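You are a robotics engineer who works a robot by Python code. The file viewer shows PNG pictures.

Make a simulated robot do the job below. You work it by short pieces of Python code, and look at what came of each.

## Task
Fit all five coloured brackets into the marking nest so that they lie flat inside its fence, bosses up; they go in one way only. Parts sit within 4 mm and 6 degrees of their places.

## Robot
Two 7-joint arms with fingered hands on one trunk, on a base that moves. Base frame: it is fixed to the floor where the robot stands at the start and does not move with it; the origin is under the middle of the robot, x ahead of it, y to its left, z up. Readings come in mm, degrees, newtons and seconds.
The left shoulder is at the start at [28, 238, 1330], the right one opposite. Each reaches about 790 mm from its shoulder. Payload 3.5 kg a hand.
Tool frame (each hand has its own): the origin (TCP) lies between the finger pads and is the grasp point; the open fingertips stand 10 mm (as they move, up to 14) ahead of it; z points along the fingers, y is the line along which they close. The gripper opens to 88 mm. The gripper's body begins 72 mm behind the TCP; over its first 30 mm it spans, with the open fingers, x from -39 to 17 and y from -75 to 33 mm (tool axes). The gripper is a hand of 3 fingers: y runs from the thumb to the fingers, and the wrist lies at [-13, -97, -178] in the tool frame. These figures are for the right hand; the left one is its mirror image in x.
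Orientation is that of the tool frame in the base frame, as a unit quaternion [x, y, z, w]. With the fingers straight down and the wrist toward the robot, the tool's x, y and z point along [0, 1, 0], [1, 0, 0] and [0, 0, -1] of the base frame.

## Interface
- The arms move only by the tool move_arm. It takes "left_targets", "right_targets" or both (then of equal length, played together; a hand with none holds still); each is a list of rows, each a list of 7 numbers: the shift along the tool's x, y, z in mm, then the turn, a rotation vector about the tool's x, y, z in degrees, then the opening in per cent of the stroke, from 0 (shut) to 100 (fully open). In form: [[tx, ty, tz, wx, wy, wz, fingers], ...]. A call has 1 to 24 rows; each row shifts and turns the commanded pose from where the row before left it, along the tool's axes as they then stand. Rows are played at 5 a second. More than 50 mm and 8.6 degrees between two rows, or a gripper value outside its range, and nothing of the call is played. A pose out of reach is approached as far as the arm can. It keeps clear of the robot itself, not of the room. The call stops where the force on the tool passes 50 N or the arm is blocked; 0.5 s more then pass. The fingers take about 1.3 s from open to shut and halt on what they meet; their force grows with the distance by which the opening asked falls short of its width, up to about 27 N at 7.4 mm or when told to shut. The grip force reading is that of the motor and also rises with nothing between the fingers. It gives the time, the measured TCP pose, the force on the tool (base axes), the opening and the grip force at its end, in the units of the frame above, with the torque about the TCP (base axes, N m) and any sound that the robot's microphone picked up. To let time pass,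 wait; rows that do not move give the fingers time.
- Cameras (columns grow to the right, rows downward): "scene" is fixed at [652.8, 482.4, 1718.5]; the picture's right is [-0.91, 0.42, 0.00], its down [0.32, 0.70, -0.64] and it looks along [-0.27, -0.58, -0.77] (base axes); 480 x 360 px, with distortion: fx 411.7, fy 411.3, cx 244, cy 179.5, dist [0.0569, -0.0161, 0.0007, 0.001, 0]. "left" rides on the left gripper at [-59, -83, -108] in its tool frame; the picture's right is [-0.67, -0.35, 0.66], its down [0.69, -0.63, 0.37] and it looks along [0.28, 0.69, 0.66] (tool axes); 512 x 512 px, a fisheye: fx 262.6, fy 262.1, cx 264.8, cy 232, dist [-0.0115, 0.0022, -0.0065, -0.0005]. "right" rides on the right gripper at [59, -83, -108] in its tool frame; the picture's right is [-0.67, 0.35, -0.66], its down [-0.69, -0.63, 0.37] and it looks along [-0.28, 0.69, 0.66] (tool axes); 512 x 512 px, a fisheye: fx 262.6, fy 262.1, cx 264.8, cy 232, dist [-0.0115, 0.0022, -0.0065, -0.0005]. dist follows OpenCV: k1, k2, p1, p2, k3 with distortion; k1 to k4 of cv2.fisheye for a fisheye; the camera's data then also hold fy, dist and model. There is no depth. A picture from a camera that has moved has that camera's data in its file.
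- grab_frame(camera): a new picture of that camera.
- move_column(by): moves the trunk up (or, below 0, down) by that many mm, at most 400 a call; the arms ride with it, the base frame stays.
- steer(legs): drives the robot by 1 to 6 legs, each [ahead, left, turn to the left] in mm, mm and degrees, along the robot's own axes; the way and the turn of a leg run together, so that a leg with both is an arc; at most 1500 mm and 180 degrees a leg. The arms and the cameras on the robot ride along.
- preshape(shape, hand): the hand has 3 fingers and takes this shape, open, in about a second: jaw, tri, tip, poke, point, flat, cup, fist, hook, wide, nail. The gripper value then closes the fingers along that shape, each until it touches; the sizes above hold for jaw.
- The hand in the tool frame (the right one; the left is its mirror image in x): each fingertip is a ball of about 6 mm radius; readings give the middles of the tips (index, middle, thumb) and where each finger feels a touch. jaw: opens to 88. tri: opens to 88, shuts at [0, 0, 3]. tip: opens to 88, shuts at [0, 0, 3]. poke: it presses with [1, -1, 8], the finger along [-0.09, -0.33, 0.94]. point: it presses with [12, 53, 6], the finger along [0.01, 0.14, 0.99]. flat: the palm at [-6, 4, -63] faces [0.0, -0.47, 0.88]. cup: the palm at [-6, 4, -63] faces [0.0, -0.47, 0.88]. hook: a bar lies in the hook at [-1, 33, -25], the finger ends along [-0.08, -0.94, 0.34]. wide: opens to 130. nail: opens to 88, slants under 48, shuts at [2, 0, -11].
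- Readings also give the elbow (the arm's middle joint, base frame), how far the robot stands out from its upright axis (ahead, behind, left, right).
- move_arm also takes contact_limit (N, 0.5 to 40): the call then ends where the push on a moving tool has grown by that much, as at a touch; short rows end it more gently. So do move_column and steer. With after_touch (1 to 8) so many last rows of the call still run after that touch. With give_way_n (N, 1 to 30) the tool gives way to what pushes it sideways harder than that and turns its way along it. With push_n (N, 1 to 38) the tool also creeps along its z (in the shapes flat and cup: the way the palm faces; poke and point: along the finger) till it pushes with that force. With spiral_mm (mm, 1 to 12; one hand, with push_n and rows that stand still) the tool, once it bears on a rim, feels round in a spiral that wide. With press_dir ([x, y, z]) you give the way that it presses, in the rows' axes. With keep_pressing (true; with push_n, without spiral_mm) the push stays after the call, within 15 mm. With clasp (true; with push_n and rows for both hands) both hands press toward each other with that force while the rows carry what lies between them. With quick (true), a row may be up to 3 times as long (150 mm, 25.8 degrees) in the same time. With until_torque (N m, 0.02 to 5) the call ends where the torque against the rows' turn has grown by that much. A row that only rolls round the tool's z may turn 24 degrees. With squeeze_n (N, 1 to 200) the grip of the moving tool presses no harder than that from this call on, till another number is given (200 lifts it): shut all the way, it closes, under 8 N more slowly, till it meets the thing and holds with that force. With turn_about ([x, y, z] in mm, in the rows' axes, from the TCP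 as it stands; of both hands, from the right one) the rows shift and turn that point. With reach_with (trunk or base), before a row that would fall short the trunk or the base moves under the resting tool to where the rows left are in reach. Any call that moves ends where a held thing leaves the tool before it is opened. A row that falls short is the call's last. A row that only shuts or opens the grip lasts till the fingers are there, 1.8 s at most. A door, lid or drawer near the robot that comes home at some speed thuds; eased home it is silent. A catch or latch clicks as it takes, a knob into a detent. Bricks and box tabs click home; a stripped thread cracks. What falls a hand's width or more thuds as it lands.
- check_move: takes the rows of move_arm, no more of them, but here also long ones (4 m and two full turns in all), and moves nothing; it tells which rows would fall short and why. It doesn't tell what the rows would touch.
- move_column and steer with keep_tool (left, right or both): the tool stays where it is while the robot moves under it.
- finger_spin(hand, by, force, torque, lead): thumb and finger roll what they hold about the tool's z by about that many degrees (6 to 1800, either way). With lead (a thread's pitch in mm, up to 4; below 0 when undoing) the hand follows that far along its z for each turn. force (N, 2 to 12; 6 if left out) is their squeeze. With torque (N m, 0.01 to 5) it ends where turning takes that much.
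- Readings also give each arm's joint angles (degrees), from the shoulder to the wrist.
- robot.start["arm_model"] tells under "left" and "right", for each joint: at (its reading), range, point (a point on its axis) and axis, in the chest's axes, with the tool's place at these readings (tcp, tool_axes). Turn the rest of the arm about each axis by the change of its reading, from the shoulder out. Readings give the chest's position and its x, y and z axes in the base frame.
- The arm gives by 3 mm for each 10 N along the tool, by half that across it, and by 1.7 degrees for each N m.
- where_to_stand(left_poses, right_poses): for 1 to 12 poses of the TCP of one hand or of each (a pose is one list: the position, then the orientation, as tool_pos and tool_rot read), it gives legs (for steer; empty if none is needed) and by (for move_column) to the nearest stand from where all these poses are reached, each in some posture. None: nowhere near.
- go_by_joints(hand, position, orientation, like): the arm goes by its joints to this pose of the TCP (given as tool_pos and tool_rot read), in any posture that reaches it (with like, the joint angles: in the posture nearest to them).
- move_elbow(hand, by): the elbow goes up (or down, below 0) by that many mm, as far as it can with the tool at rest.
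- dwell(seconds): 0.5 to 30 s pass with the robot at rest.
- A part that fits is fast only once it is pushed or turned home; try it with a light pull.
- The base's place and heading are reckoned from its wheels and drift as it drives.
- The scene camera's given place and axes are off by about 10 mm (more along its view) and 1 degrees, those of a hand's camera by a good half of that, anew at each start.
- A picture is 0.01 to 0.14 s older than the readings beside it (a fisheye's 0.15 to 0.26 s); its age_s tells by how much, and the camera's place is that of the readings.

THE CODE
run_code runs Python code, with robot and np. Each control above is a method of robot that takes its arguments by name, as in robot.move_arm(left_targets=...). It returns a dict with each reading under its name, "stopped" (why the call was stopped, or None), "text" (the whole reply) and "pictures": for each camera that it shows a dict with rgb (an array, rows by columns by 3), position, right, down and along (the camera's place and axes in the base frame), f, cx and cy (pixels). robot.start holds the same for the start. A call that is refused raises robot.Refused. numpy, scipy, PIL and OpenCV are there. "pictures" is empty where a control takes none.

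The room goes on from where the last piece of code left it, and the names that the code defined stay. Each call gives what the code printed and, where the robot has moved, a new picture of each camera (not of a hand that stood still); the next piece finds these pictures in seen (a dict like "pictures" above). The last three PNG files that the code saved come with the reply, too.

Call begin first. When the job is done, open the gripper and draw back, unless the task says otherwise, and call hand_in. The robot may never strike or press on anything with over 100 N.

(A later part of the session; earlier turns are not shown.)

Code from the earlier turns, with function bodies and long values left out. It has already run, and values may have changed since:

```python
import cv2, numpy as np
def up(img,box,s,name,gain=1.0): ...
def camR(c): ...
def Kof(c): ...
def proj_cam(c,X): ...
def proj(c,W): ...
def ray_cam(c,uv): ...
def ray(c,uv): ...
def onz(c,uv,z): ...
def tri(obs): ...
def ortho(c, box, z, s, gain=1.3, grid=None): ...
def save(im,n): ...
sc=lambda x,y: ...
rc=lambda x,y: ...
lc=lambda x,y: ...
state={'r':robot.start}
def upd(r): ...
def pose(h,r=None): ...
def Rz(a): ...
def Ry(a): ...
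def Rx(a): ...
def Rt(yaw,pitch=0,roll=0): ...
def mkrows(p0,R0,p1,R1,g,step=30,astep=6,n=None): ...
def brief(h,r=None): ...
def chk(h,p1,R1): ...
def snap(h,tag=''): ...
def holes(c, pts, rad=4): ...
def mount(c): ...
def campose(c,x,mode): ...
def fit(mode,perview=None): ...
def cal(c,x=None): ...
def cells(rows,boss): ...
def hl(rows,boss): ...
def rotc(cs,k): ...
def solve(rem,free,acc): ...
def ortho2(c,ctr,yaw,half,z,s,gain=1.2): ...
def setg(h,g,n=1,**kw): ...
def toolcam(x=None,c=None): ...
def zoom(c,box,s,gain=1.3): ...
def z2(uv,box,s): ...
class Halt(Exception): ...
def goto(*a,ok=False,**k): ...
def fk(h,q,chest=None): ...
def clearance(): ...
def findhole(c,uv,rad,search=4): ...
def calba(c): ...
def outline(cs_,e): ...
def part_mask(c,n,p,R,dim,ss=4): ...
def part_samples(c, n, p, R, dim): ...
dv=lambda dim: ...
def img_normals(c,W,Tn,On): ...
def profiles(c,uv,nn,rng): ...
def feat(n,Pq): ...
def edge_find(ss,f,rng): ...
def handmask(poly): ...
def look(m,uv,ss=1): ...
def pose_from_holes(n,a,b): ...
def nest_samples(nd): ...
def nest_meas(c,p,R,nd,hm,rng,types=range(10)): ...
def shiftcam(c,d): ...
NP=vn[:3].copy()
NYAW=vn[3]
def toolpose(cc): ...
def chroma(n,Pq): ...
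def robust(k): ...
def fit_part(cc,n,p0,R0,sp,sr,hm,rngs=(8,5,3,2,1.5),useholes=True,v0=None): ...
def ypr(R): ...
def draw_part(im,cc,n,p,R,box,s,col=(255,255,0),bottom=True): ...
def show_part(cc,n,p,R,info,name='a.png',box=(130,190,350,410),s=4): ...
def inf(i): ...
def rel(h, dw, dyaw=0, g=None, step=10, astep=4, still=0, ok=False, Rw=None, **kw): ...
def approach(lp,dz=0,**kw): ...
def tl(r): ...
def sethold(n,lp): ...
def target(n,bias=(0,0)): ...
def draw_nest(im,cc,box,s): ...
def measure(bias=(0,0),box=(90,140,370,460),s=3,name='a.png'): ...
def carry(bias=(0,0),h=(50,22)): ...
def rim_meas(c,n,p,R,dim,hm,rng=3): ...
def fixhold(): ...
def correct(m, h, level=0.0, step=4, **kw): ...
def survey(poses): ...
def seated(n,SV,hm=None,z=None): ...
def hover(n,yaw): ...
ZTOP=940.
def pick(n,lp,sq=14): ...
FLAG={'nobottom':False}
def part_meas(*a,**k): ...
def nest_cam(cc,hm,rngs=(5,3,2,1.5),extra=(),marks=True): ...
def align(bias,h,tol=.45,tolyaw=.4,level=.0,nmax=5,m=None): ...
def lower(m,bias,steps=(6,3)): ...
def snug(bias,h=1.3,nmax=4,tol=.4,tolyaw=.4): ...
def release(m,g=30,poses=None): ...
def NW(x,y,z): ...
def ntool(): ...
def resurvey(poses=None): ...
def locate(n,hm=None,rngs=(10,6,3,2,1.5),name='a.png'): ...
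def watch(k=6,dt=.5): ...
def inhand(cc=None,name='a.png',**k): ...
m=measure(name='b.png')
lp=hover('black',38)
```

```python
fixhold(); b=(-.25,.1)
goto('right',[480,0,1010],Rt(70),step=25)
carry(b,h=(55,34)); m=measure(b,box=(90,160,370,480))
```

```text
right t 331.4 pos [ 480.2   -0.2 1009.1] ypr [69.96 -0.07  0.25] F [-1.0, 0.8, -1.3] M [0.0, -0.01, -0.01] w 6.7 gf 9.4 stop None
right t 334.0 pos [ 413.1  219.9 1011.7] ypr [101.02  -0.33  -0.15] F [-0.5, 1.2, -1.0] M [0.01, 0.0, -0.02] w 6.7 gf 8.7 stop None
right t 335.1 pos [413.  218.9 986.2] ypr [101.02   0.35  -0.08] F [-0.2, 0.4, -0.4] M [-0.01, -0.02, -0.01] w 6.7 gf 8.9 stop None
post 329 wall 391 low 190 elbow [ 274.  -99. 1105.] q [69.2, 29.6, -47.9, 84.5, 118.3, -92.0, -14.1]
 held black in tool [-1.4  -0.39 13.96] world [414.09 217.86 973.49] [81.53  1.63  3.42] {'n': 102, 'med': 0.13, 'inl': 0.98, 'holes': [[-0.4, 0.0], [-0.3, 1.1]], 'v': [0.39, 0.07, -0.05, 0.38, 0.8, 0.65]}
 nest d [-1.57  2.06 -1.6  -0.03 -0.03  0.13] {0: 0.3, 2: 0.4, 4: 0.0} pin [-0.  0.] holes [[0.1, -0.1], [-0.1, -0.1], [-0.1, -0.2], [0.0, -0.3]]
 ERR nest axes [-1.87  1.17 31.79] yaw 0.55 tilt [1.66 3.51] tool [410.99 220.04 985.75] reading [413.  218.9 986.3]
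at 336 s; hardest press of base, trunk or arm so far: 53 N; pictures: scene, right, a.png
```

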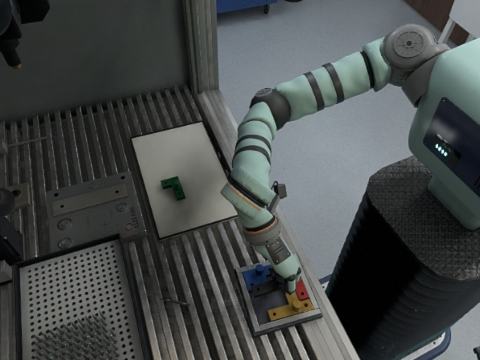

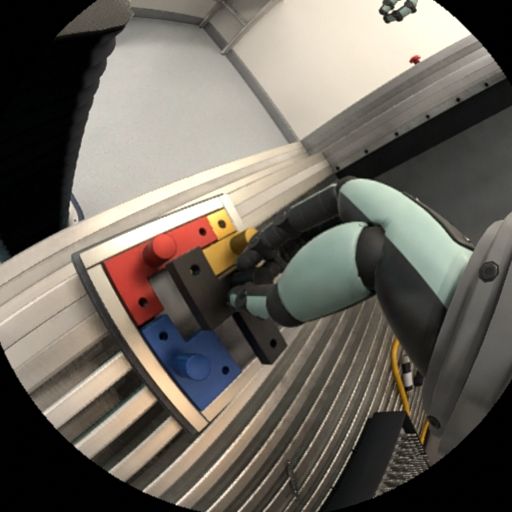

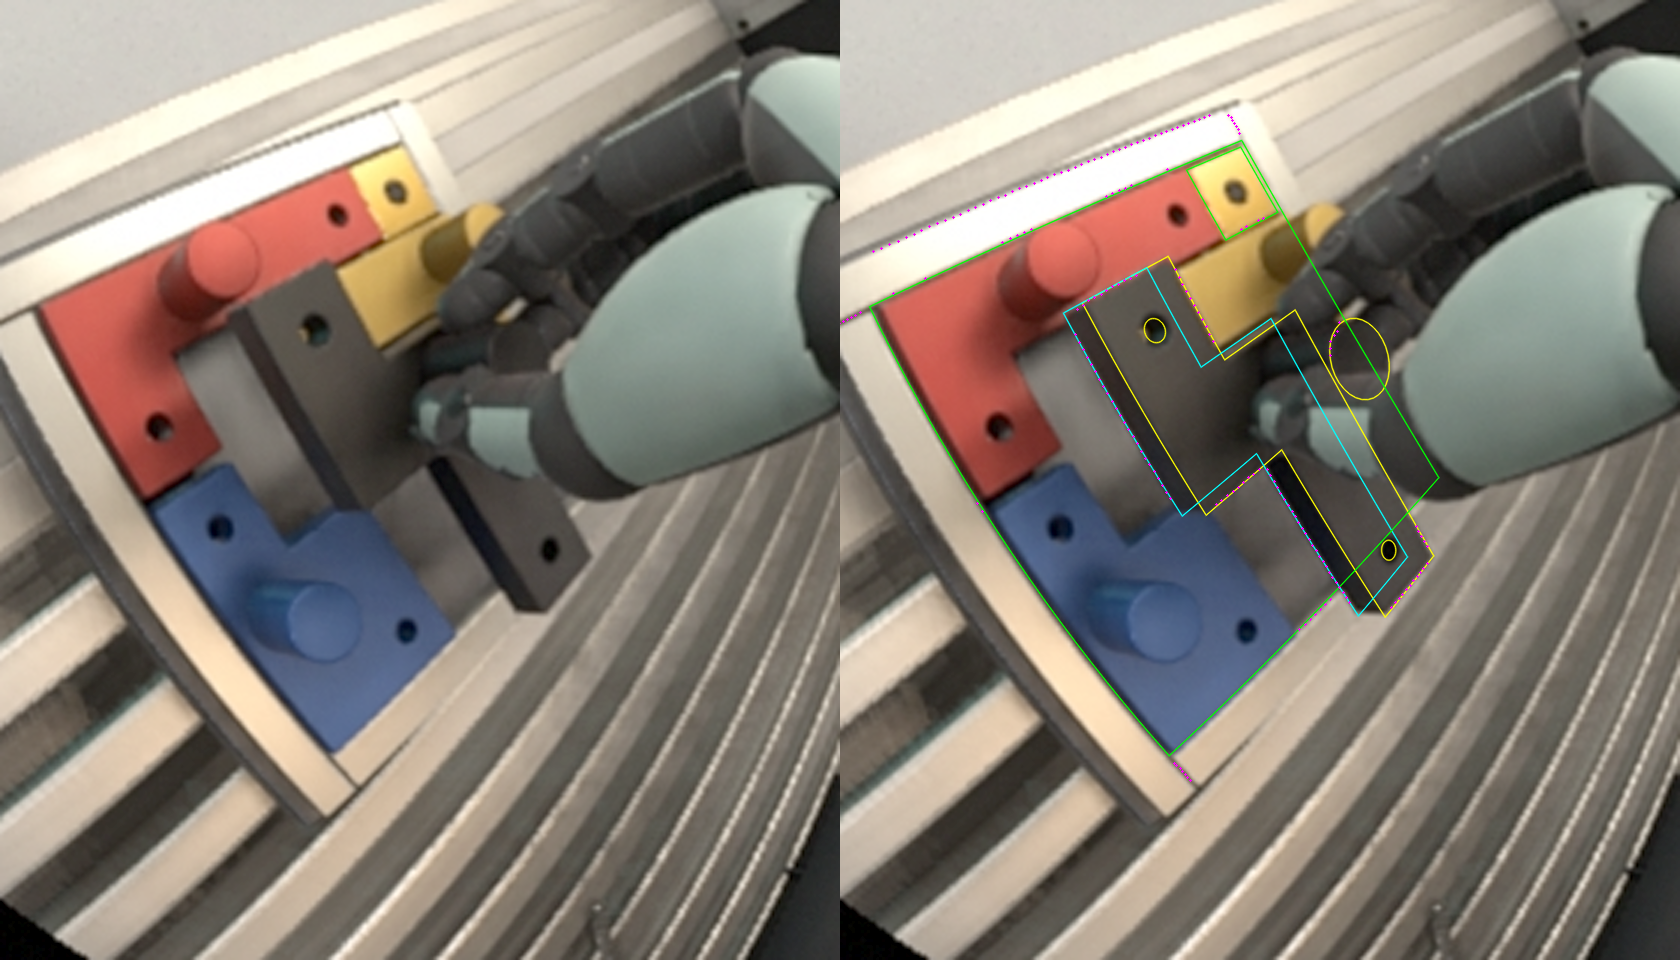

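```python
_measure=measure
def measure(bias=(0,0),**k):
    k.setdefault('box',(90,160,370,480)); return _measure(bias,**k)
correct(m,20,level=.85,contact_limit=3); m=measure(b)
m=align(b,11,tol=.4,level=.5,m=m); tl(state['r'])
```

```text
correct [  0.9   -1.67 -11.89] -0.5484807442454098
 held black in tool [-1.25 -0.37 13.92] world [415.11 217.61 959.51] [80.96  0.56  0.64] {'n': 91, 'med': 0.13, 'inl': 0.98, 'holes': [[-0.4, -0.0], [-0.3, 0.1]], 'v': [0.23, 0.05, -0.0, 0.08, 0.82, 0.58]}
 nest d [-1.04  1.05 -0.23  0.    0.02  0.12] {2: 0.3, 4: 0.1} pin [-0.1 -0.1] holes [[-0.1, 0.0], [0.1, -0.1], [-0.0, -0.1], [0.0, -0.2]]
 ERR nest axes [-0.14  0.29 19.27] yaw -0.01 tilt [0.54 0.72] tool [412.01 218.69 973.11] reading [413.6 217.7 974.7]
 correct [-0.01 -0.36 -8.28] 0.014157104591106418
 held black in tool [-1.18 -0.29 13.92] world [416.12 217.76 951.94] [80.11  0.39  0.11] {'n': 88, 'med': 0.14, 'inl': 0.86, 'holes': [[-0.5, 0.0], [-0.6, 0.1]], 'v': [0.15, 0.12, 0.0, -0.04, 0.71, -0.19]}
 nest d [-0.84  0.64 -0.89 -0.   -0.01  0.02] {2: 0.3, 4: 0.1, 5: 0.5} pin [-0.3 -0.2] holes [[-0.1, -0.1], [0.0, -0.1], [0.1, -0.2], [-0.0, -0.3]]
 ERR nest axes [ 1.12  0.19 11.02] yaw -0.79 tilt [0.4  0.13] tool [413.2  218.28 964.84] reading [415.6 217.7 965.9]
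 correct [-1.14 -0.04 -0.02] 0.7861911866304183
 held black in tool [-1.   -0.25 13.87] world [413.98 217.25 952.42] [80.68  0.76 -0.13] {'n': 95, 'med': 0.22, 'inl': 0.79, 'holes': [[-0.6, 0.0], [-0.6, 0.2]], 'v': [-0.03, 0.13, 0.04, -0.36, 0.51, -0.62]}
 nest d [-0.2   0.48 -0.82 -0.03  0.    0.12] {2: 0.3, 4: -0.0, 5: 0.7} pin [-0.2 -0. ] holes [[-0.0, -0.0], [0.2, -0.1], [-0.1, -0.2], [0.1, -0.1]]
 ERR nest axes [-0.22 -0.74 11.54] yaw -0.31 tilt [ 0.77 -0.05] tool [411.93 217.55 965.32] reading [414.9 217.  966.1]
 correct [ 0.34  0.69 -0.54] 0.3120415985147247
 held black in tool [-0.62 -0.19 13.83] world [414.64 216.84 951.56] [80.23  0.69 -0.58] {'n': 104, 'med': 0.25, 'inl': 0.79, 'holes': [[-0.8, -0.1], [-1.2, -1.2]], 'v': [-0.42, 0.11, 0.06, -0.39, 0.05, -1.01]}
 nest d [-1.62  1.84 -1.1  -0.02 -0.01  0.08] {4: -0.0} pin [-0.2 -0. ] holes [[0.0, -0.1], [0.1, 0.0], [0.0, -0.1], [-0.0, -0.4]]
 ERR nest axes [-1.15  0.08 10.4 ] yaw -0.71 tilt [ 0.71 -0.52] tool [411.52 218.53 964.16] reading [413.3 217.7 964. ]
 correct [ 1.13 -0.28  0.6 ] 0.7118736477920606
 held black in tool [-1.14 -0.26 13.9 ] world [416.28 216.26 951.92] [81.66  0.5   0.29] {'n': 87, 'med': 0.15, 'inl': 0.9, 'holes': [[-0.5, 0.1], [-0.6, 0.1]], 'v': [0.1, 0.15, 0.01, -0.06, 0.67, -0.43]}
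 nest d [-1.4   1.76 -1.19 -0.02  0.    0.05] {2: 0.1, 4: -0.1} pin [-0.3 -0.1] holes [[-0.1, -0.2], [0.1, -0.2], [0.1, -0.1], [-0.0, -0.5]]
 ERR nest axes [ 0.84 -0.26 10.71] yaw 0.72 tilt [0.51 0.31] tool [412.95 217.82 964.52] reading [415.2 216.9 964.1]
 correct [-0.79  0.41  0.29] -0.7244041050664123
 held black in tool [-1.12 -0.4  13.9 ] world [416.11 217.19 951.02] [81.33  0.32  0.13] {'n': 83, 'med': 0.15, 'inl': 0.89, 'holes': [[-0.6, 0.2], [-0.6, 0.2]], 'v': [0.11, 0.0, 0.02, -0.18, 0.75, -0.27]}
 nest d [-1.27  1.27  0.08  0.02  0.02  0.08] {4: 0.0} pin [-0.1  0. ] holes [[-0.0, 0.0], [0.1, 0.1], [0.0, -0.1], [0.1, -0.1]]
 ERR nest axes [ 0.63  0.25 11.11] yaw 0.4 tilt [0.29 0.19] tool [412.77 218.43 964.91] reading [415.1 217.5 964.3]
['right_mean force: [0.27, -0.2, -0.86]', 'right_gripper_width: 7.0', 'right_finger_force: 9.3', 'right_fingertips: [[7.3, 8.2, 2.1], [-8.0, 10.2, 3.9], [-0.6, -12.3, 3.1]]', 'right_touch: [[3.3, 6.2, 3.4], [-6.2, 6.7, 3.5], [-0.5, -7.7, 3.1]]']
at 343 s; hardest press of base, trunk or arm so far: 53 N; pictures: scene, right, a.png
```

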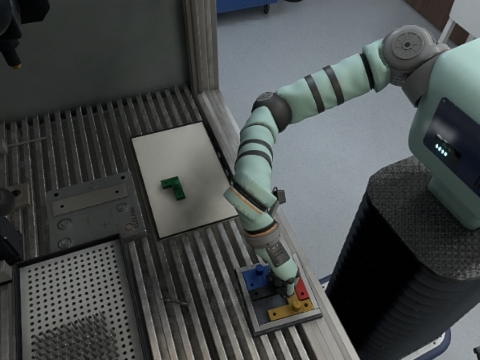

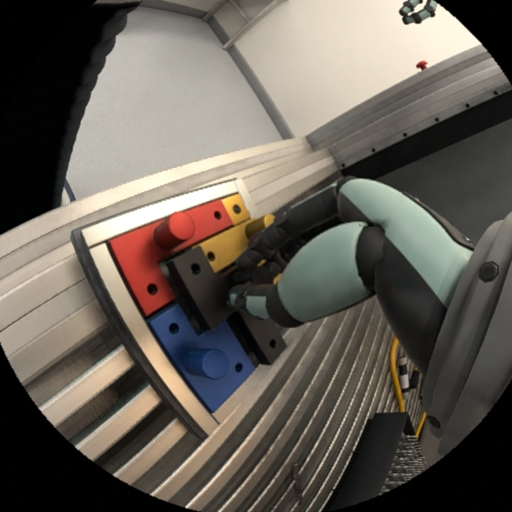

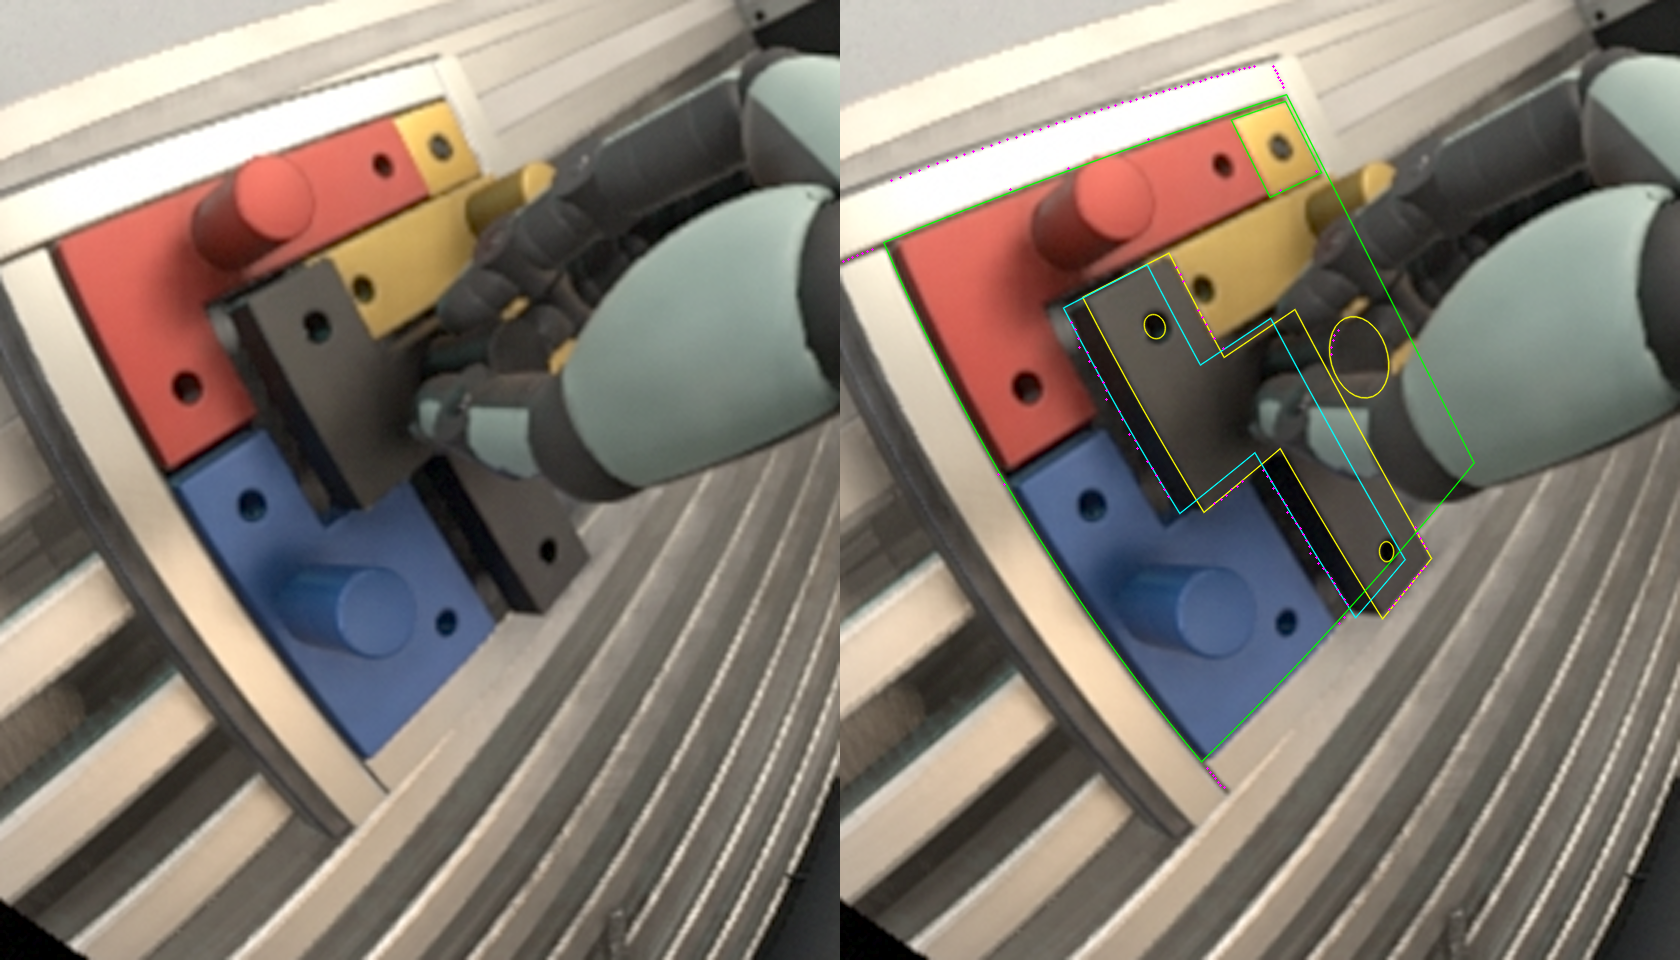

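```python
def stepdown(m,bias,h,gain=.6):
    tp,tR=toolpose(m['c']); d=m['pt']+[0,0,h]-m['p']; d[:2]*=gain
    r=rel('right',d,dyaw=-gain*m['ey'],step=.8,contact_limit=2.2,ok=True); m=measure(bias); print('  F',state['r']['right_mean force'])
    return m,r['stopped']
FLAG['nobottom']=True
for h in (6.5,3.5,-3):
    m,st=stepdown(m,b,h)
    if st: break
FLAG['nobottom']=False
```

```text
held black in tool [-0.71 -0.15 13.87] world [414.17 217.11 947.06] [80.27  0.29 -0.43] {'n': 41, 'med': 0.09, 'inl': 0.9, 'holes': [[-0.6, -0.1], [-1.0, -0.8]], 'v': [-0.34, 0.17, 0.02, -0.22, 0.14, -0.83]}
 nest d [-1.23  1.24 -0.81  0.02  0.    0.1 ] {2: 0.2, 4: 0.0} pin [-0.3 -0.1] holes [[0.1, -0.0], [0.1, -0.1], [0.1, -0.1], [-0.1, -0.1], [-0.1, -0.3]]
 ERR nest axes [-1.26 -0.19  6.23] yaw -0.66 tilt [ 0.27 -0.34] tool [411.3  218.15 960.03] reading [413.5 216.2 960.8]
  F [0.32, -0.25, -0.66]
 held black in tool [-1.72 -0.28 13.93] world [415.66 217.78 946.04] [82.92  0.53  0.04] {'n': 39, 'med': 0.15, 'inl': 1.0, 'holes': [[-0.4, -0.1], [-0.3, 0.5]], 'v': [0.68, 0.25, 0.03, -0.39, 0.53, 1.32]}
 nest d [-1.29  1.25 -1.21 -0.02  0.    0.1 ] {4: -0.1, 5: 0.8} pin [-0.3 -0.1] holes [[0.0, -0.1], [0.1, -0.1], [0.1, -0.1], [-0.0, -0.1], [-0.1, -0.2]]
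 ERR nest axes [0.14 0.64 4.8 ] yaw 1.95 tilt [0.53 0.1 ] tool [411.81 218.67 958.6 ] reading [414.2 218.4 958.6]
  F [-0.39, 0.12, -0.52]
right t 349.2 pos [413.1 217.7 954.1] ypr [101.02  -0.    -3.57] F [-0.1, -0.4, -0.5] M [0.05, -0.01, 0.01] w 8.1 gf 8.9 stop stopped in row 9 (right hand): the force on the tool changed by as much as was asked; the commanded pose now lies on the row's line, as far along as the tool got
 held black in tool [-1.5   0.38 13.83] world [414.66 219.26 939.91] [79.66  0.52 -1.47] {'n': 45, 'med': 0.61, 'inl': 0.58, 'holes': [[-0.4, 0.1], [0.2, -1.9]], 'v': [0.33, 0.84, 0.11, -0.46, -0.82, -1.11]}
 nest d [-1.22  0.3  -0.84 -0.04 -0.02  0.12] {2: 0.3, 4: 0.1} pin [-0.3  0. ] holes [[0.1, -0.2], [0.0, -0.1], [-0.0, -0.0], [-0.0, 0.0], [0.1, -0.2]]
 ERR nest axes [-0.85  0.95 -1.03] yaw -1.32 tilt [ 0.55 -1.4 ] tool [411.2  218.61 952.69] reading [413.1 217.7 954.1]
  F [-0.24, 0.15, 0.47]
at 350 s; hardest press of base, trunk or arm so far: 53 N; pictures: scene, right, a.png
```

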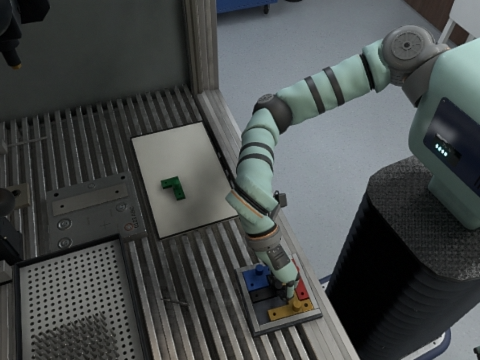

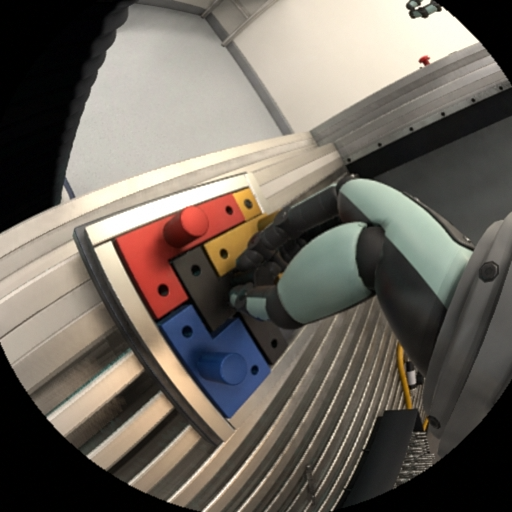

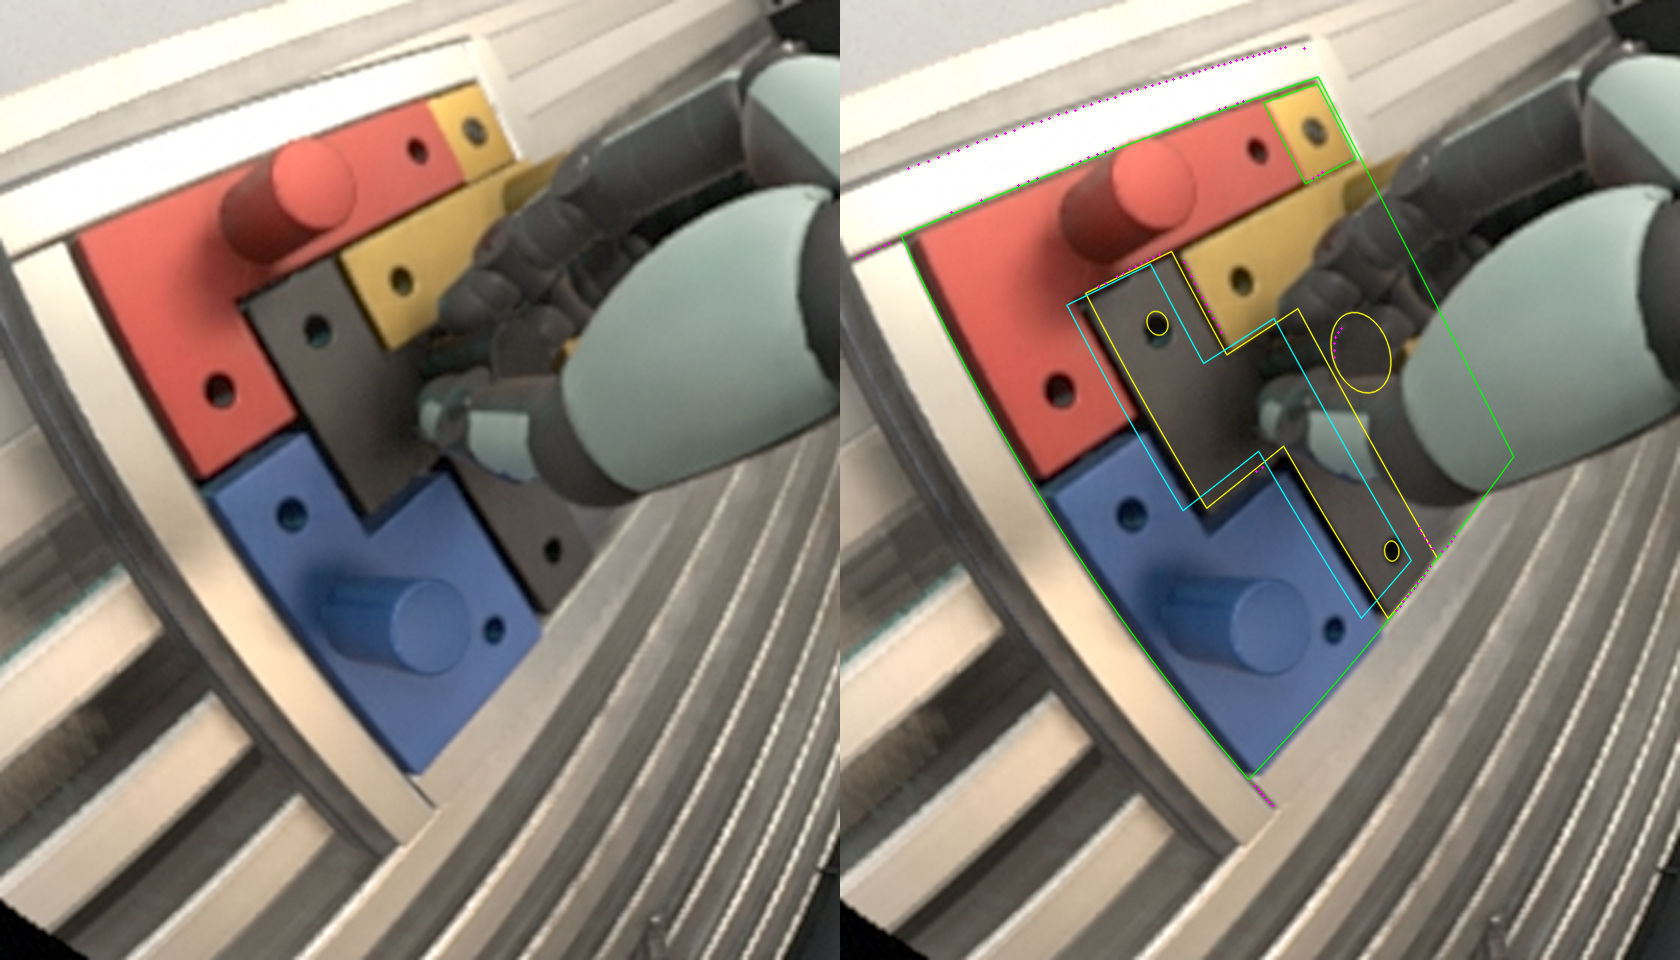

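```python
r=rel('right',Rz(NYAW)@np.array([0,-3.5,0]),step=.5,contact_limit=2,ok=True); upd(robot.dwell(seconds=.5)); print(state['r']['right_mean force'])
m['p']=target('black',(-.3,-1.3))[0]; m['R']=Rz(target('black')[1])
SV=release(m,poses=[([470,200,1000],Rt(25)),([455,225,1000],Rt(80)),([500,215,1000],Rt(45))])
save(np.hstack([ortho2(c,NP,NYAW,68,ZTOP,4.2,1.4) for c in SV]),'a.png')
```

```text
right t 351.8 pos [412.1 215.  953.5] ypr [101.02  -0.    -3.57] F [0.0, 0.0, -0.5] M [0.0, -0.01, 0.0] w 8.0 gf 9.1 stop stopped in row 8 (right hand): the force on the tool changed by as much as was asked; the commanded pose now lies on the row's line, as far along as the tool got
[-0.23, 1.25, -0.36]
['right_mean force: [0.15, 0.65, -0.28]', 'right_gripper_width: 26.4', 'right_finger_force: 0.0', 'right_fingertips: [[7.6, 18.1, 3.0], [-7.5, 19.8, 2.9], [-0.6, -20.6, 3.1]]']
 nest d [ 0.83  0.88  1.2  -0.01  0.04  0.14] {0: -0.6, 1: 0.6, 2: 0.1, 3: 0.3, 4: 0.1, 6: 0.2} pin [-0.  -0.7] holes [[-0.0, -0.5], [-0.2, -0.6], [0.1, 0.2], [0.2, -0.1], [-0.1, 0.2], [0.2, 0.1]]
 nest d [-1.29  0.72 -0.04 -0.03 -0.    0.07] {0: -0.1, 1: -0.1, 3: -0.2, 4: 0.0, 5: 0.3} pin [-0.   0.2] holes [[0.2, -0.5], [0.1, -0.2], [-0.1, 0.1], [-0.0, 0.1], [-0.2, -0.0], [-0.0, -0.2]]
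 nest d [-0.06  0.67  0.45 -0.04  0.05  0.12] {0: -0.4, 1: 0.3, 3: 0.0} pin [-0.  -0.2] holes [[-0.0, -0.3], [-0.0, -0.3], [-0.2, 0.2], [-0.1, 0.2], [0.3, 0.2], [-0.0, 0.1]]
red offset [-0.57 -0.76] top z 939.95 yaw -0.16 holes 6 res 0.23
yellow offset [-0.43  0.77] top z 940.1 yaw 0.01 holes 6 res 0.2
blue offset [ 0.83 -0.92] top z 939.86 yaw -0.13 holes 6 res 0.24
black offset [-1.3  -1.73] top z 939.87 yaw -0.12 holes 6 res 0.51
red offset [-0.57 -0.76] top z 940.0 yaw -0.16 holes 6 res 0.24
yellow offset [-0.42  0.8 ] top z 940.01 yaw 0.01 holes 6 res 0.23
blue offset [ 0.79 -0.91] top z 939.99 yaw -0.13 holes 6 res 0.25
black offset [-1.32 -1.75] top z 939.99 yaw -0.12 holes 6 res 0.52
at 365 s; hardest press of base, trunk or arm so far: 53 N; pictures: scene, right, a.png
```

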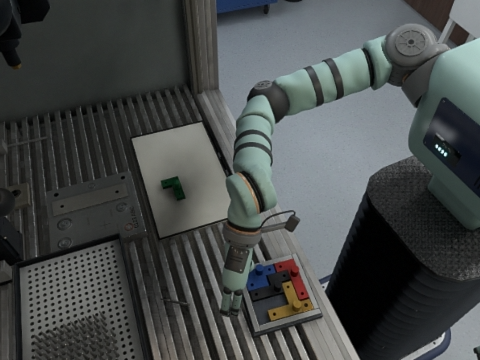

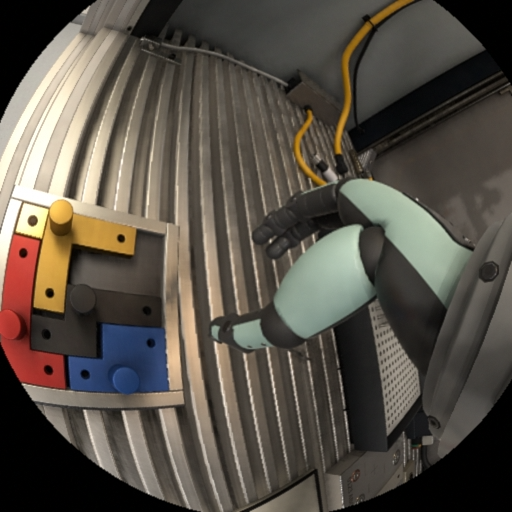

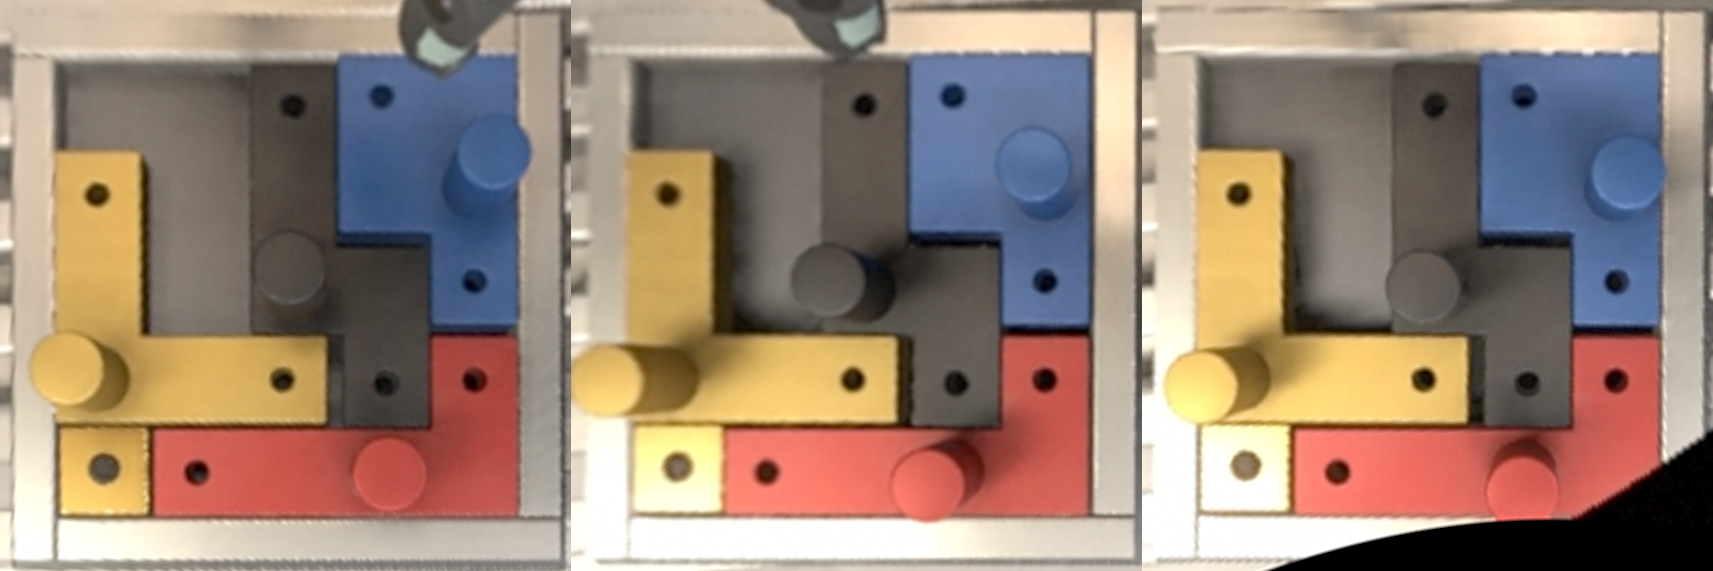

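```python
goto('right',[500,60,1020],Rt(10),quiet=True); print(clearance())
for y in (-86,-75,-60,10,20): print(y,chk('right',[507,-111,950],Rt(y)).split('\n')[0][:250])
for y in (0,10,100,108): print('nest',y,chk('right',NW(22,21,953),Rt(y)).split('\n')[0][:250])
```

```text
post 227 wall 287 low 233 elbow [ 241. -203. 1148.] q [68.4, 52.2, -50.7, 102.7, 79.7, -92.4, 79.0]
-86 every row is in reach
-75 every row is in reach
-60 every row is in reach
10 every row is in reach
20 every row is in reach
nest 0 every row is in reach
nest 10 every row is in reach
nest 100 every row is in reach
nest 108 every row is in reach
at 367 s; hardest press of base, trunk or arm so far: 53 N; pictures: scene, right
```

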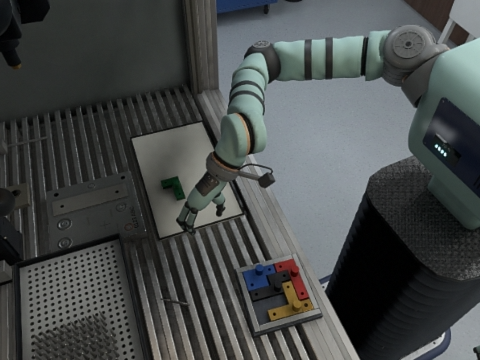

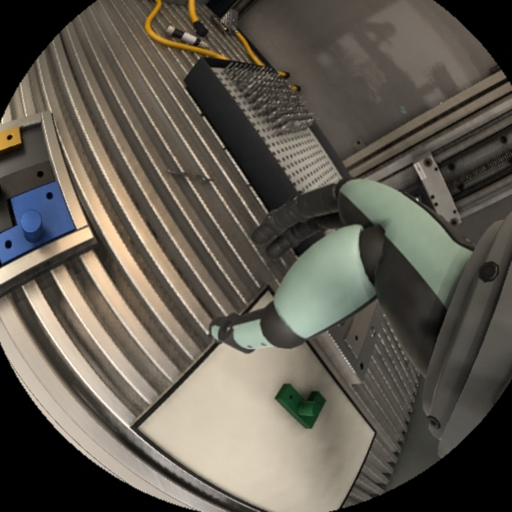

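```python
goto('right',[507,-40,1020],Rt(-30),quiet=True); print(clearance())
goto('right',[507,-90,1015],Rt(-60),quiet=True); print(clearance())
lp=hover('green',-84)
```

```text
post 210 wall 269 low 257 elbow [ 232. -221. 1172.] q [71.3, 57.9, -55.7, 100.8, 85.4, -113.3, 120.3]
post 216 wall 276 low 275 elbow [ 239. -214. 1190.] q [76.6, 58.0, -63.7, 92.6, 98.2, -129.0, 152.0]
right t 371.7 pos [ 505.8 -107.7 1008.4] ypr [-84.27   0.13  -0.34] F [0.5, -0.3, 0.5] M [0.01, 0.01, -0.02] w 52.5 gf 0.1 stop None
post 244 wall 305 low 275 elbow [ 256. -185. 1234.] q [89.1, 55.1, -83.5, 80.5, 114.8, -129.4, 173.0]
right t 372.6 pos [ 506.4 -110.5  976. ] ypr [-84.16  -0.11  -0.01] F [0.0, 0.3, 0.5] M [-0.01, 0.04, -0.01] w 52.5 gf 0.0 stop None
post 243 wall 305 low 243 elbow [ 258. -185. 1216.] q [85.6, 53.9, -83.4, 79.7, 109.8, -125.6, 171.9]
green at [ 506.05 -109.23  934.3 ] [-4.42 -0.02 -0.01] {'n': 117, 'med': 0.25, 'inl': 0.79, 'holes': [[-0.4, 0.3], [-0.1, 0.1]], 'v': [-0.12, 0.97, 0.1, -0.01, -0.02, 0.42]}
 tool(cam) [ 505.71 -109.55  977.4 ] [-84.14  -0.14  -0.  ]  reading [ 506.2 -110.3  976.3]  boss-tool [  0.33   0.31 -43.1 ]
at 373 s; hardest press of base, trunk or arm so far: 53 N; pictures: scene, right, a.png
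```

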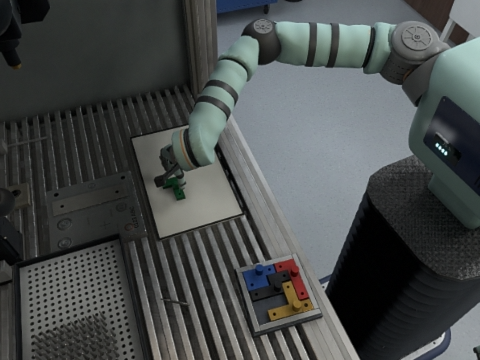

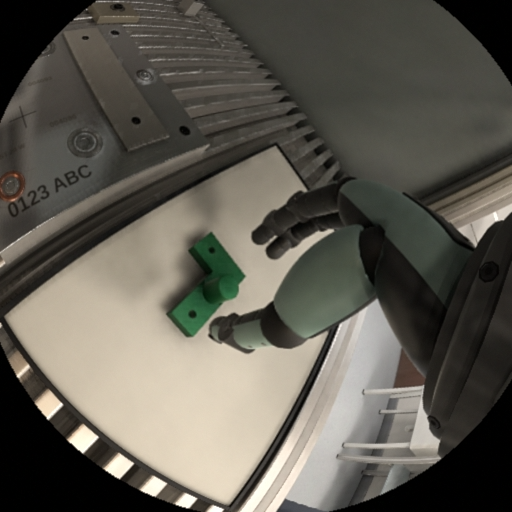

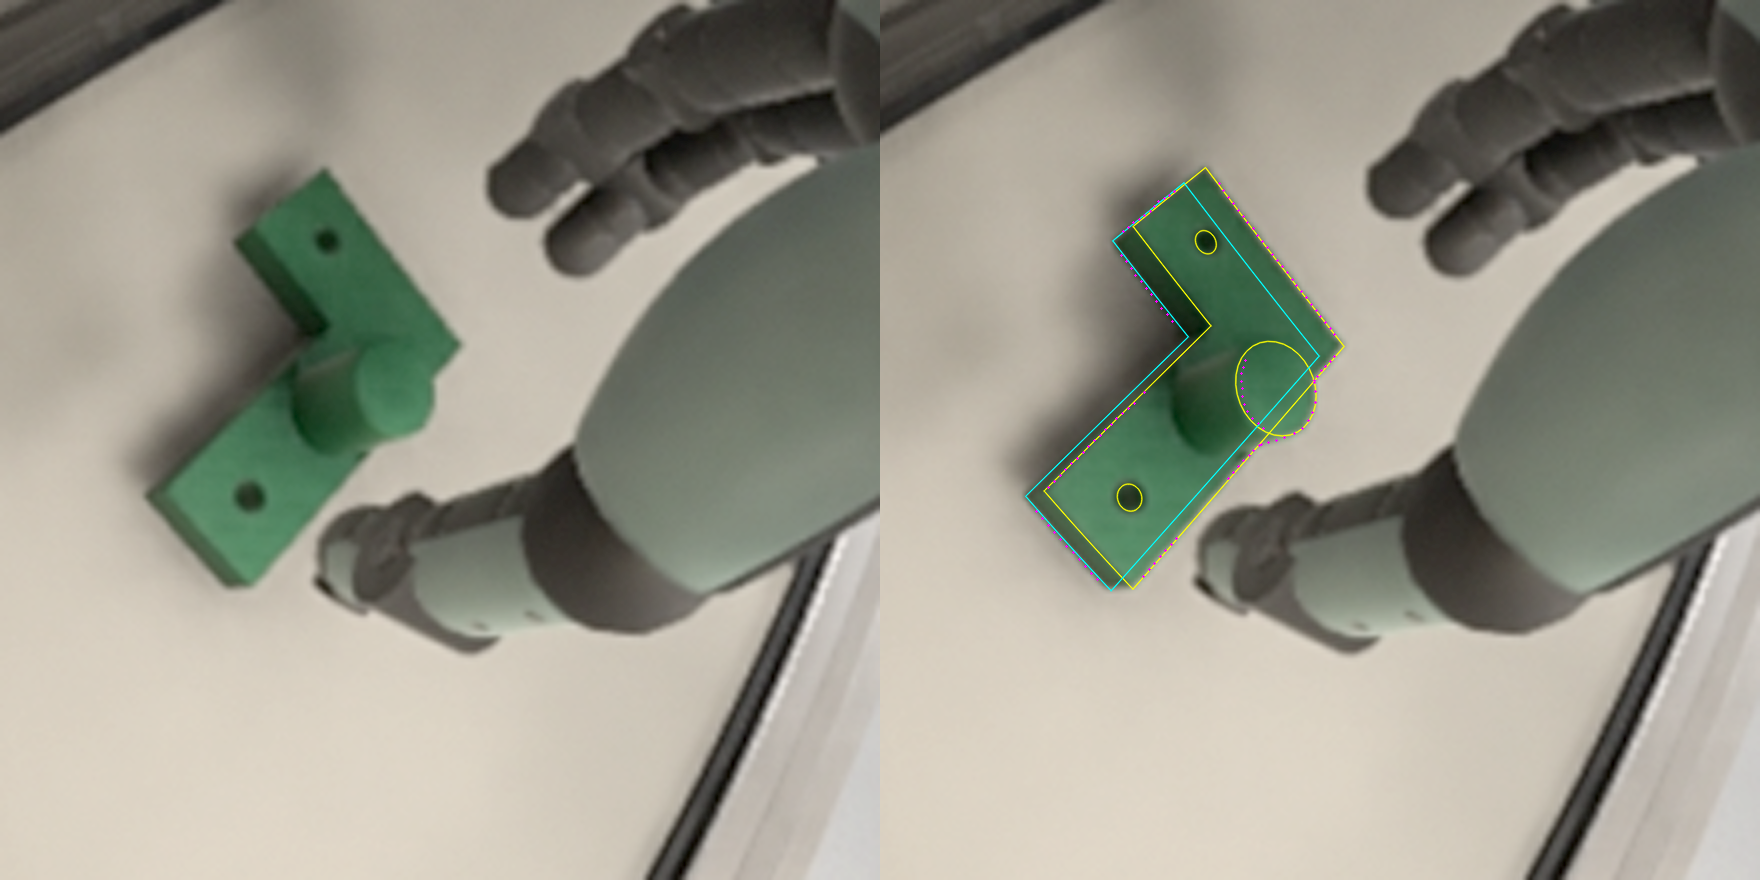

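```python
rel('right',[0,0,0],dyaw=2); lp=locate('green')
pick('green',lp,sq=9); print(clearance())
goto('right',[490,-130,1000],Rt(-40),step=15,astep=4); goto('right',[480,-110,995],Rt(2),step=15,astep=4); print(clearance()); watch(5); inhand()
```

```text
green at [ 506.25 -110.76  934.29] [-4.31 -0.02 -0.01] {'n': 117, 'med': 0.37, 'inl': 0.78, 'holes': [[-0.4, 0.3], [-0.2, 0.1]], 'v': [0.08, -0.55, 0.09, -0.01, -0.02, 0.53]}
 tool(cam) [ 506.7  -111.68  976.92] [-82.07  -0.14   0.08]  reading [ 508.1 -110.9  977.1]  boss-tool [ -0.45   0.92 -42.62]
 move [ -0.34  -0.04 -28.62]
green at [ 504.84 -108.68  934.33] [-3.09 -0.01 -0.03] {'n': 75, 'med': 0.28, 'inl': 0.76, 'holes': [[-0.2, 1.7]], 'v': [-1.41, 2.08, 0.13, -0.03, -0.01, 1.22]}
 tool(cam) [ 504.92 -110.61  947.87] [-82.23  -0.15  -0.05]  reading [ 506.2 -111.   948.8]  boss-tool [ -0.08   1.93 -13.54]
 boss in tool [ 0.19 -1.96 13.53]
 move [0.06 0.97 0.47]
green at [ 504.78 -108.58  934.28] [-3.12 -0.   -0.01] {'n': 74, 'med': 0.39, 'inl': 0.72, 'holes': [], 'v': [-1.47, 2.17, 0.08, -0.01, 0.0, 1.19]}
 tool(cam) [ 504.91 -110.6   947.96] [-82.23  -0.15  -0.04]  reading [ 506.2 -111.1  948.8]  boss-tool [ -0.13   2.01 -13.68]
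 boss in tool [ 0.15 -2.05 13.67]
['right_mean force: [0.43, -0.04, 0.1]', 'right_gripper_width: 8.2', 'right_finger_force: 8.5', 'right_fingertips: [[6.1, 8.9, 3.6], [-8.4, 8.0, 3.4], [0.2, -11.9, 2.4]]', 'right_touch: [[4.8, 5.9, 3.5], [-5.0, 4.2, 4.2], [-0.3, -8.1, 2.0]]']
green at [ 504.82 -107.75  934.3 ] [-2.59 -0.01 -0.03] {'n': 69, 'med': 0.22, 'inl': 0.71, 'holes': [[0.1, 2.7], [1.2, 3.1]], 'v': [-1.43, 3.01, 0.1, -0.03, -0.0, 1.72]}
 tool(cam) [ 505.48 -109.32  949.1 ] [-82.15  -0.19   0.07]  reading [ 506.3 -108.8  948.8]  boss-tool [ -0.67   1.57 -14.8 ]
 held green in tool [-0.14 -1.86 14.85] world [ 504.41 -107.29  942.2 ] [-1.36 -0.32 -0.34] {'n': 65, 'med': 0.22, 'inl': 0.92, 'holes': [[-0.8, 0.7], [0.8, 3.2]], 'v': [0.3, 0.21, -0.05, -0.33, -0.39, 1.38]}
 held green in tool [-0.22 -1.69 14.96] world [ 504.56 -109.73  990.73] [0.53 0.38 0.4 ] {'n': 58, 'med': 0.29, 'inl': 0.9, 'holes': [[-0.9, 0.3], [0.4, 2.5]], 'v': [0.24, 0.02, -0.16, 0.42, 0.22, 3.15]}
['right_mean force: [-0.2, -0.12, -0.26]', 'right_gripper_width: 8.4', 'right_finger_force: 8.8', 'right_fingertips: [[6.4, 9.3, 3.5], [-8.4, 8.0, 3.4], [0.2, -11.9, 2.4]]', 'right_touch: [[4.5, 7.1, 2.6], [-5.2, 6.7, 4.3], [-0.2, -8.6, 2.0]]']
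[82.71  0.32  0.55]
post 239 wall 300 low 270 elbow [ 254. -190. 1233.] q [88.5, 56.0, -83.6, 81.8, 112.2, -127.3, 170.5]
right t 387.1 pos [ 489.8 -128.8  999.1] ypr [-39.69   0.01   0.26] F [0.1, 0.1, -1.2] M [0.02, 0.01, -0.03] w 8.8 gf 8.7 stop None
right t 389.7 pos [ 480.  -109.2  996.3] ypr [ 2.11 -0.16 -0.  ] F [-0.2, 0.5, -0.8] M [0.0, 0.0, 0.01] w 8.4 gf 9.2 stop None
post 170 wall 197 low 260 elbow [ 150. -293. 1213.] q [65.9, 79.9, -63.4, 106.4, 80.4, -65.2, 67.7]
390.2 [-0.16 -2.29 14.82] [82.44  0.57  0.09] 64 0.77 thumb [0.2, -12.9, 1.6] 8.5
390.7 [-0.17 -2.28 14.81] [82.45  0.6   0.12] 65 0.8 thumb [0.2, -12.9, 1.6] 9.3
391.2 [-0.18 -2.28 14.81] [82.45  0.58  0.11] 66 0.74 thumb [0.2, -12.9, 1.6] 9.1
391.7 [-0.18 -2.28 14.81] [82.42  0.73  0.03] 66 0.73 thumb [0.2, -12.9, 1.6] 9.2
392.2 [-0.16 -2.28 14.8 ] [82.46  0.56  0.15] 66 0.71 thumb [0.2, -12.9, 1.6] 9.1
 held green in tool [-0.2  -2.21 14.87] world [ 476.98 -110.74  981.49] [84.4   0.58  0.1 ] {'n': 67, 'med': 0.38, 'inl': 0.73, 'holes': [[-0.1, 1.1], [1.1, 3.2]], 'v': [-0.52, 0.25, -0.07, -0.58, 0.06, 2.86]}
at 393 s; hardest press of base, trunk or arm so far: 53 N; pictures: scene, right, b.png, a.png
```

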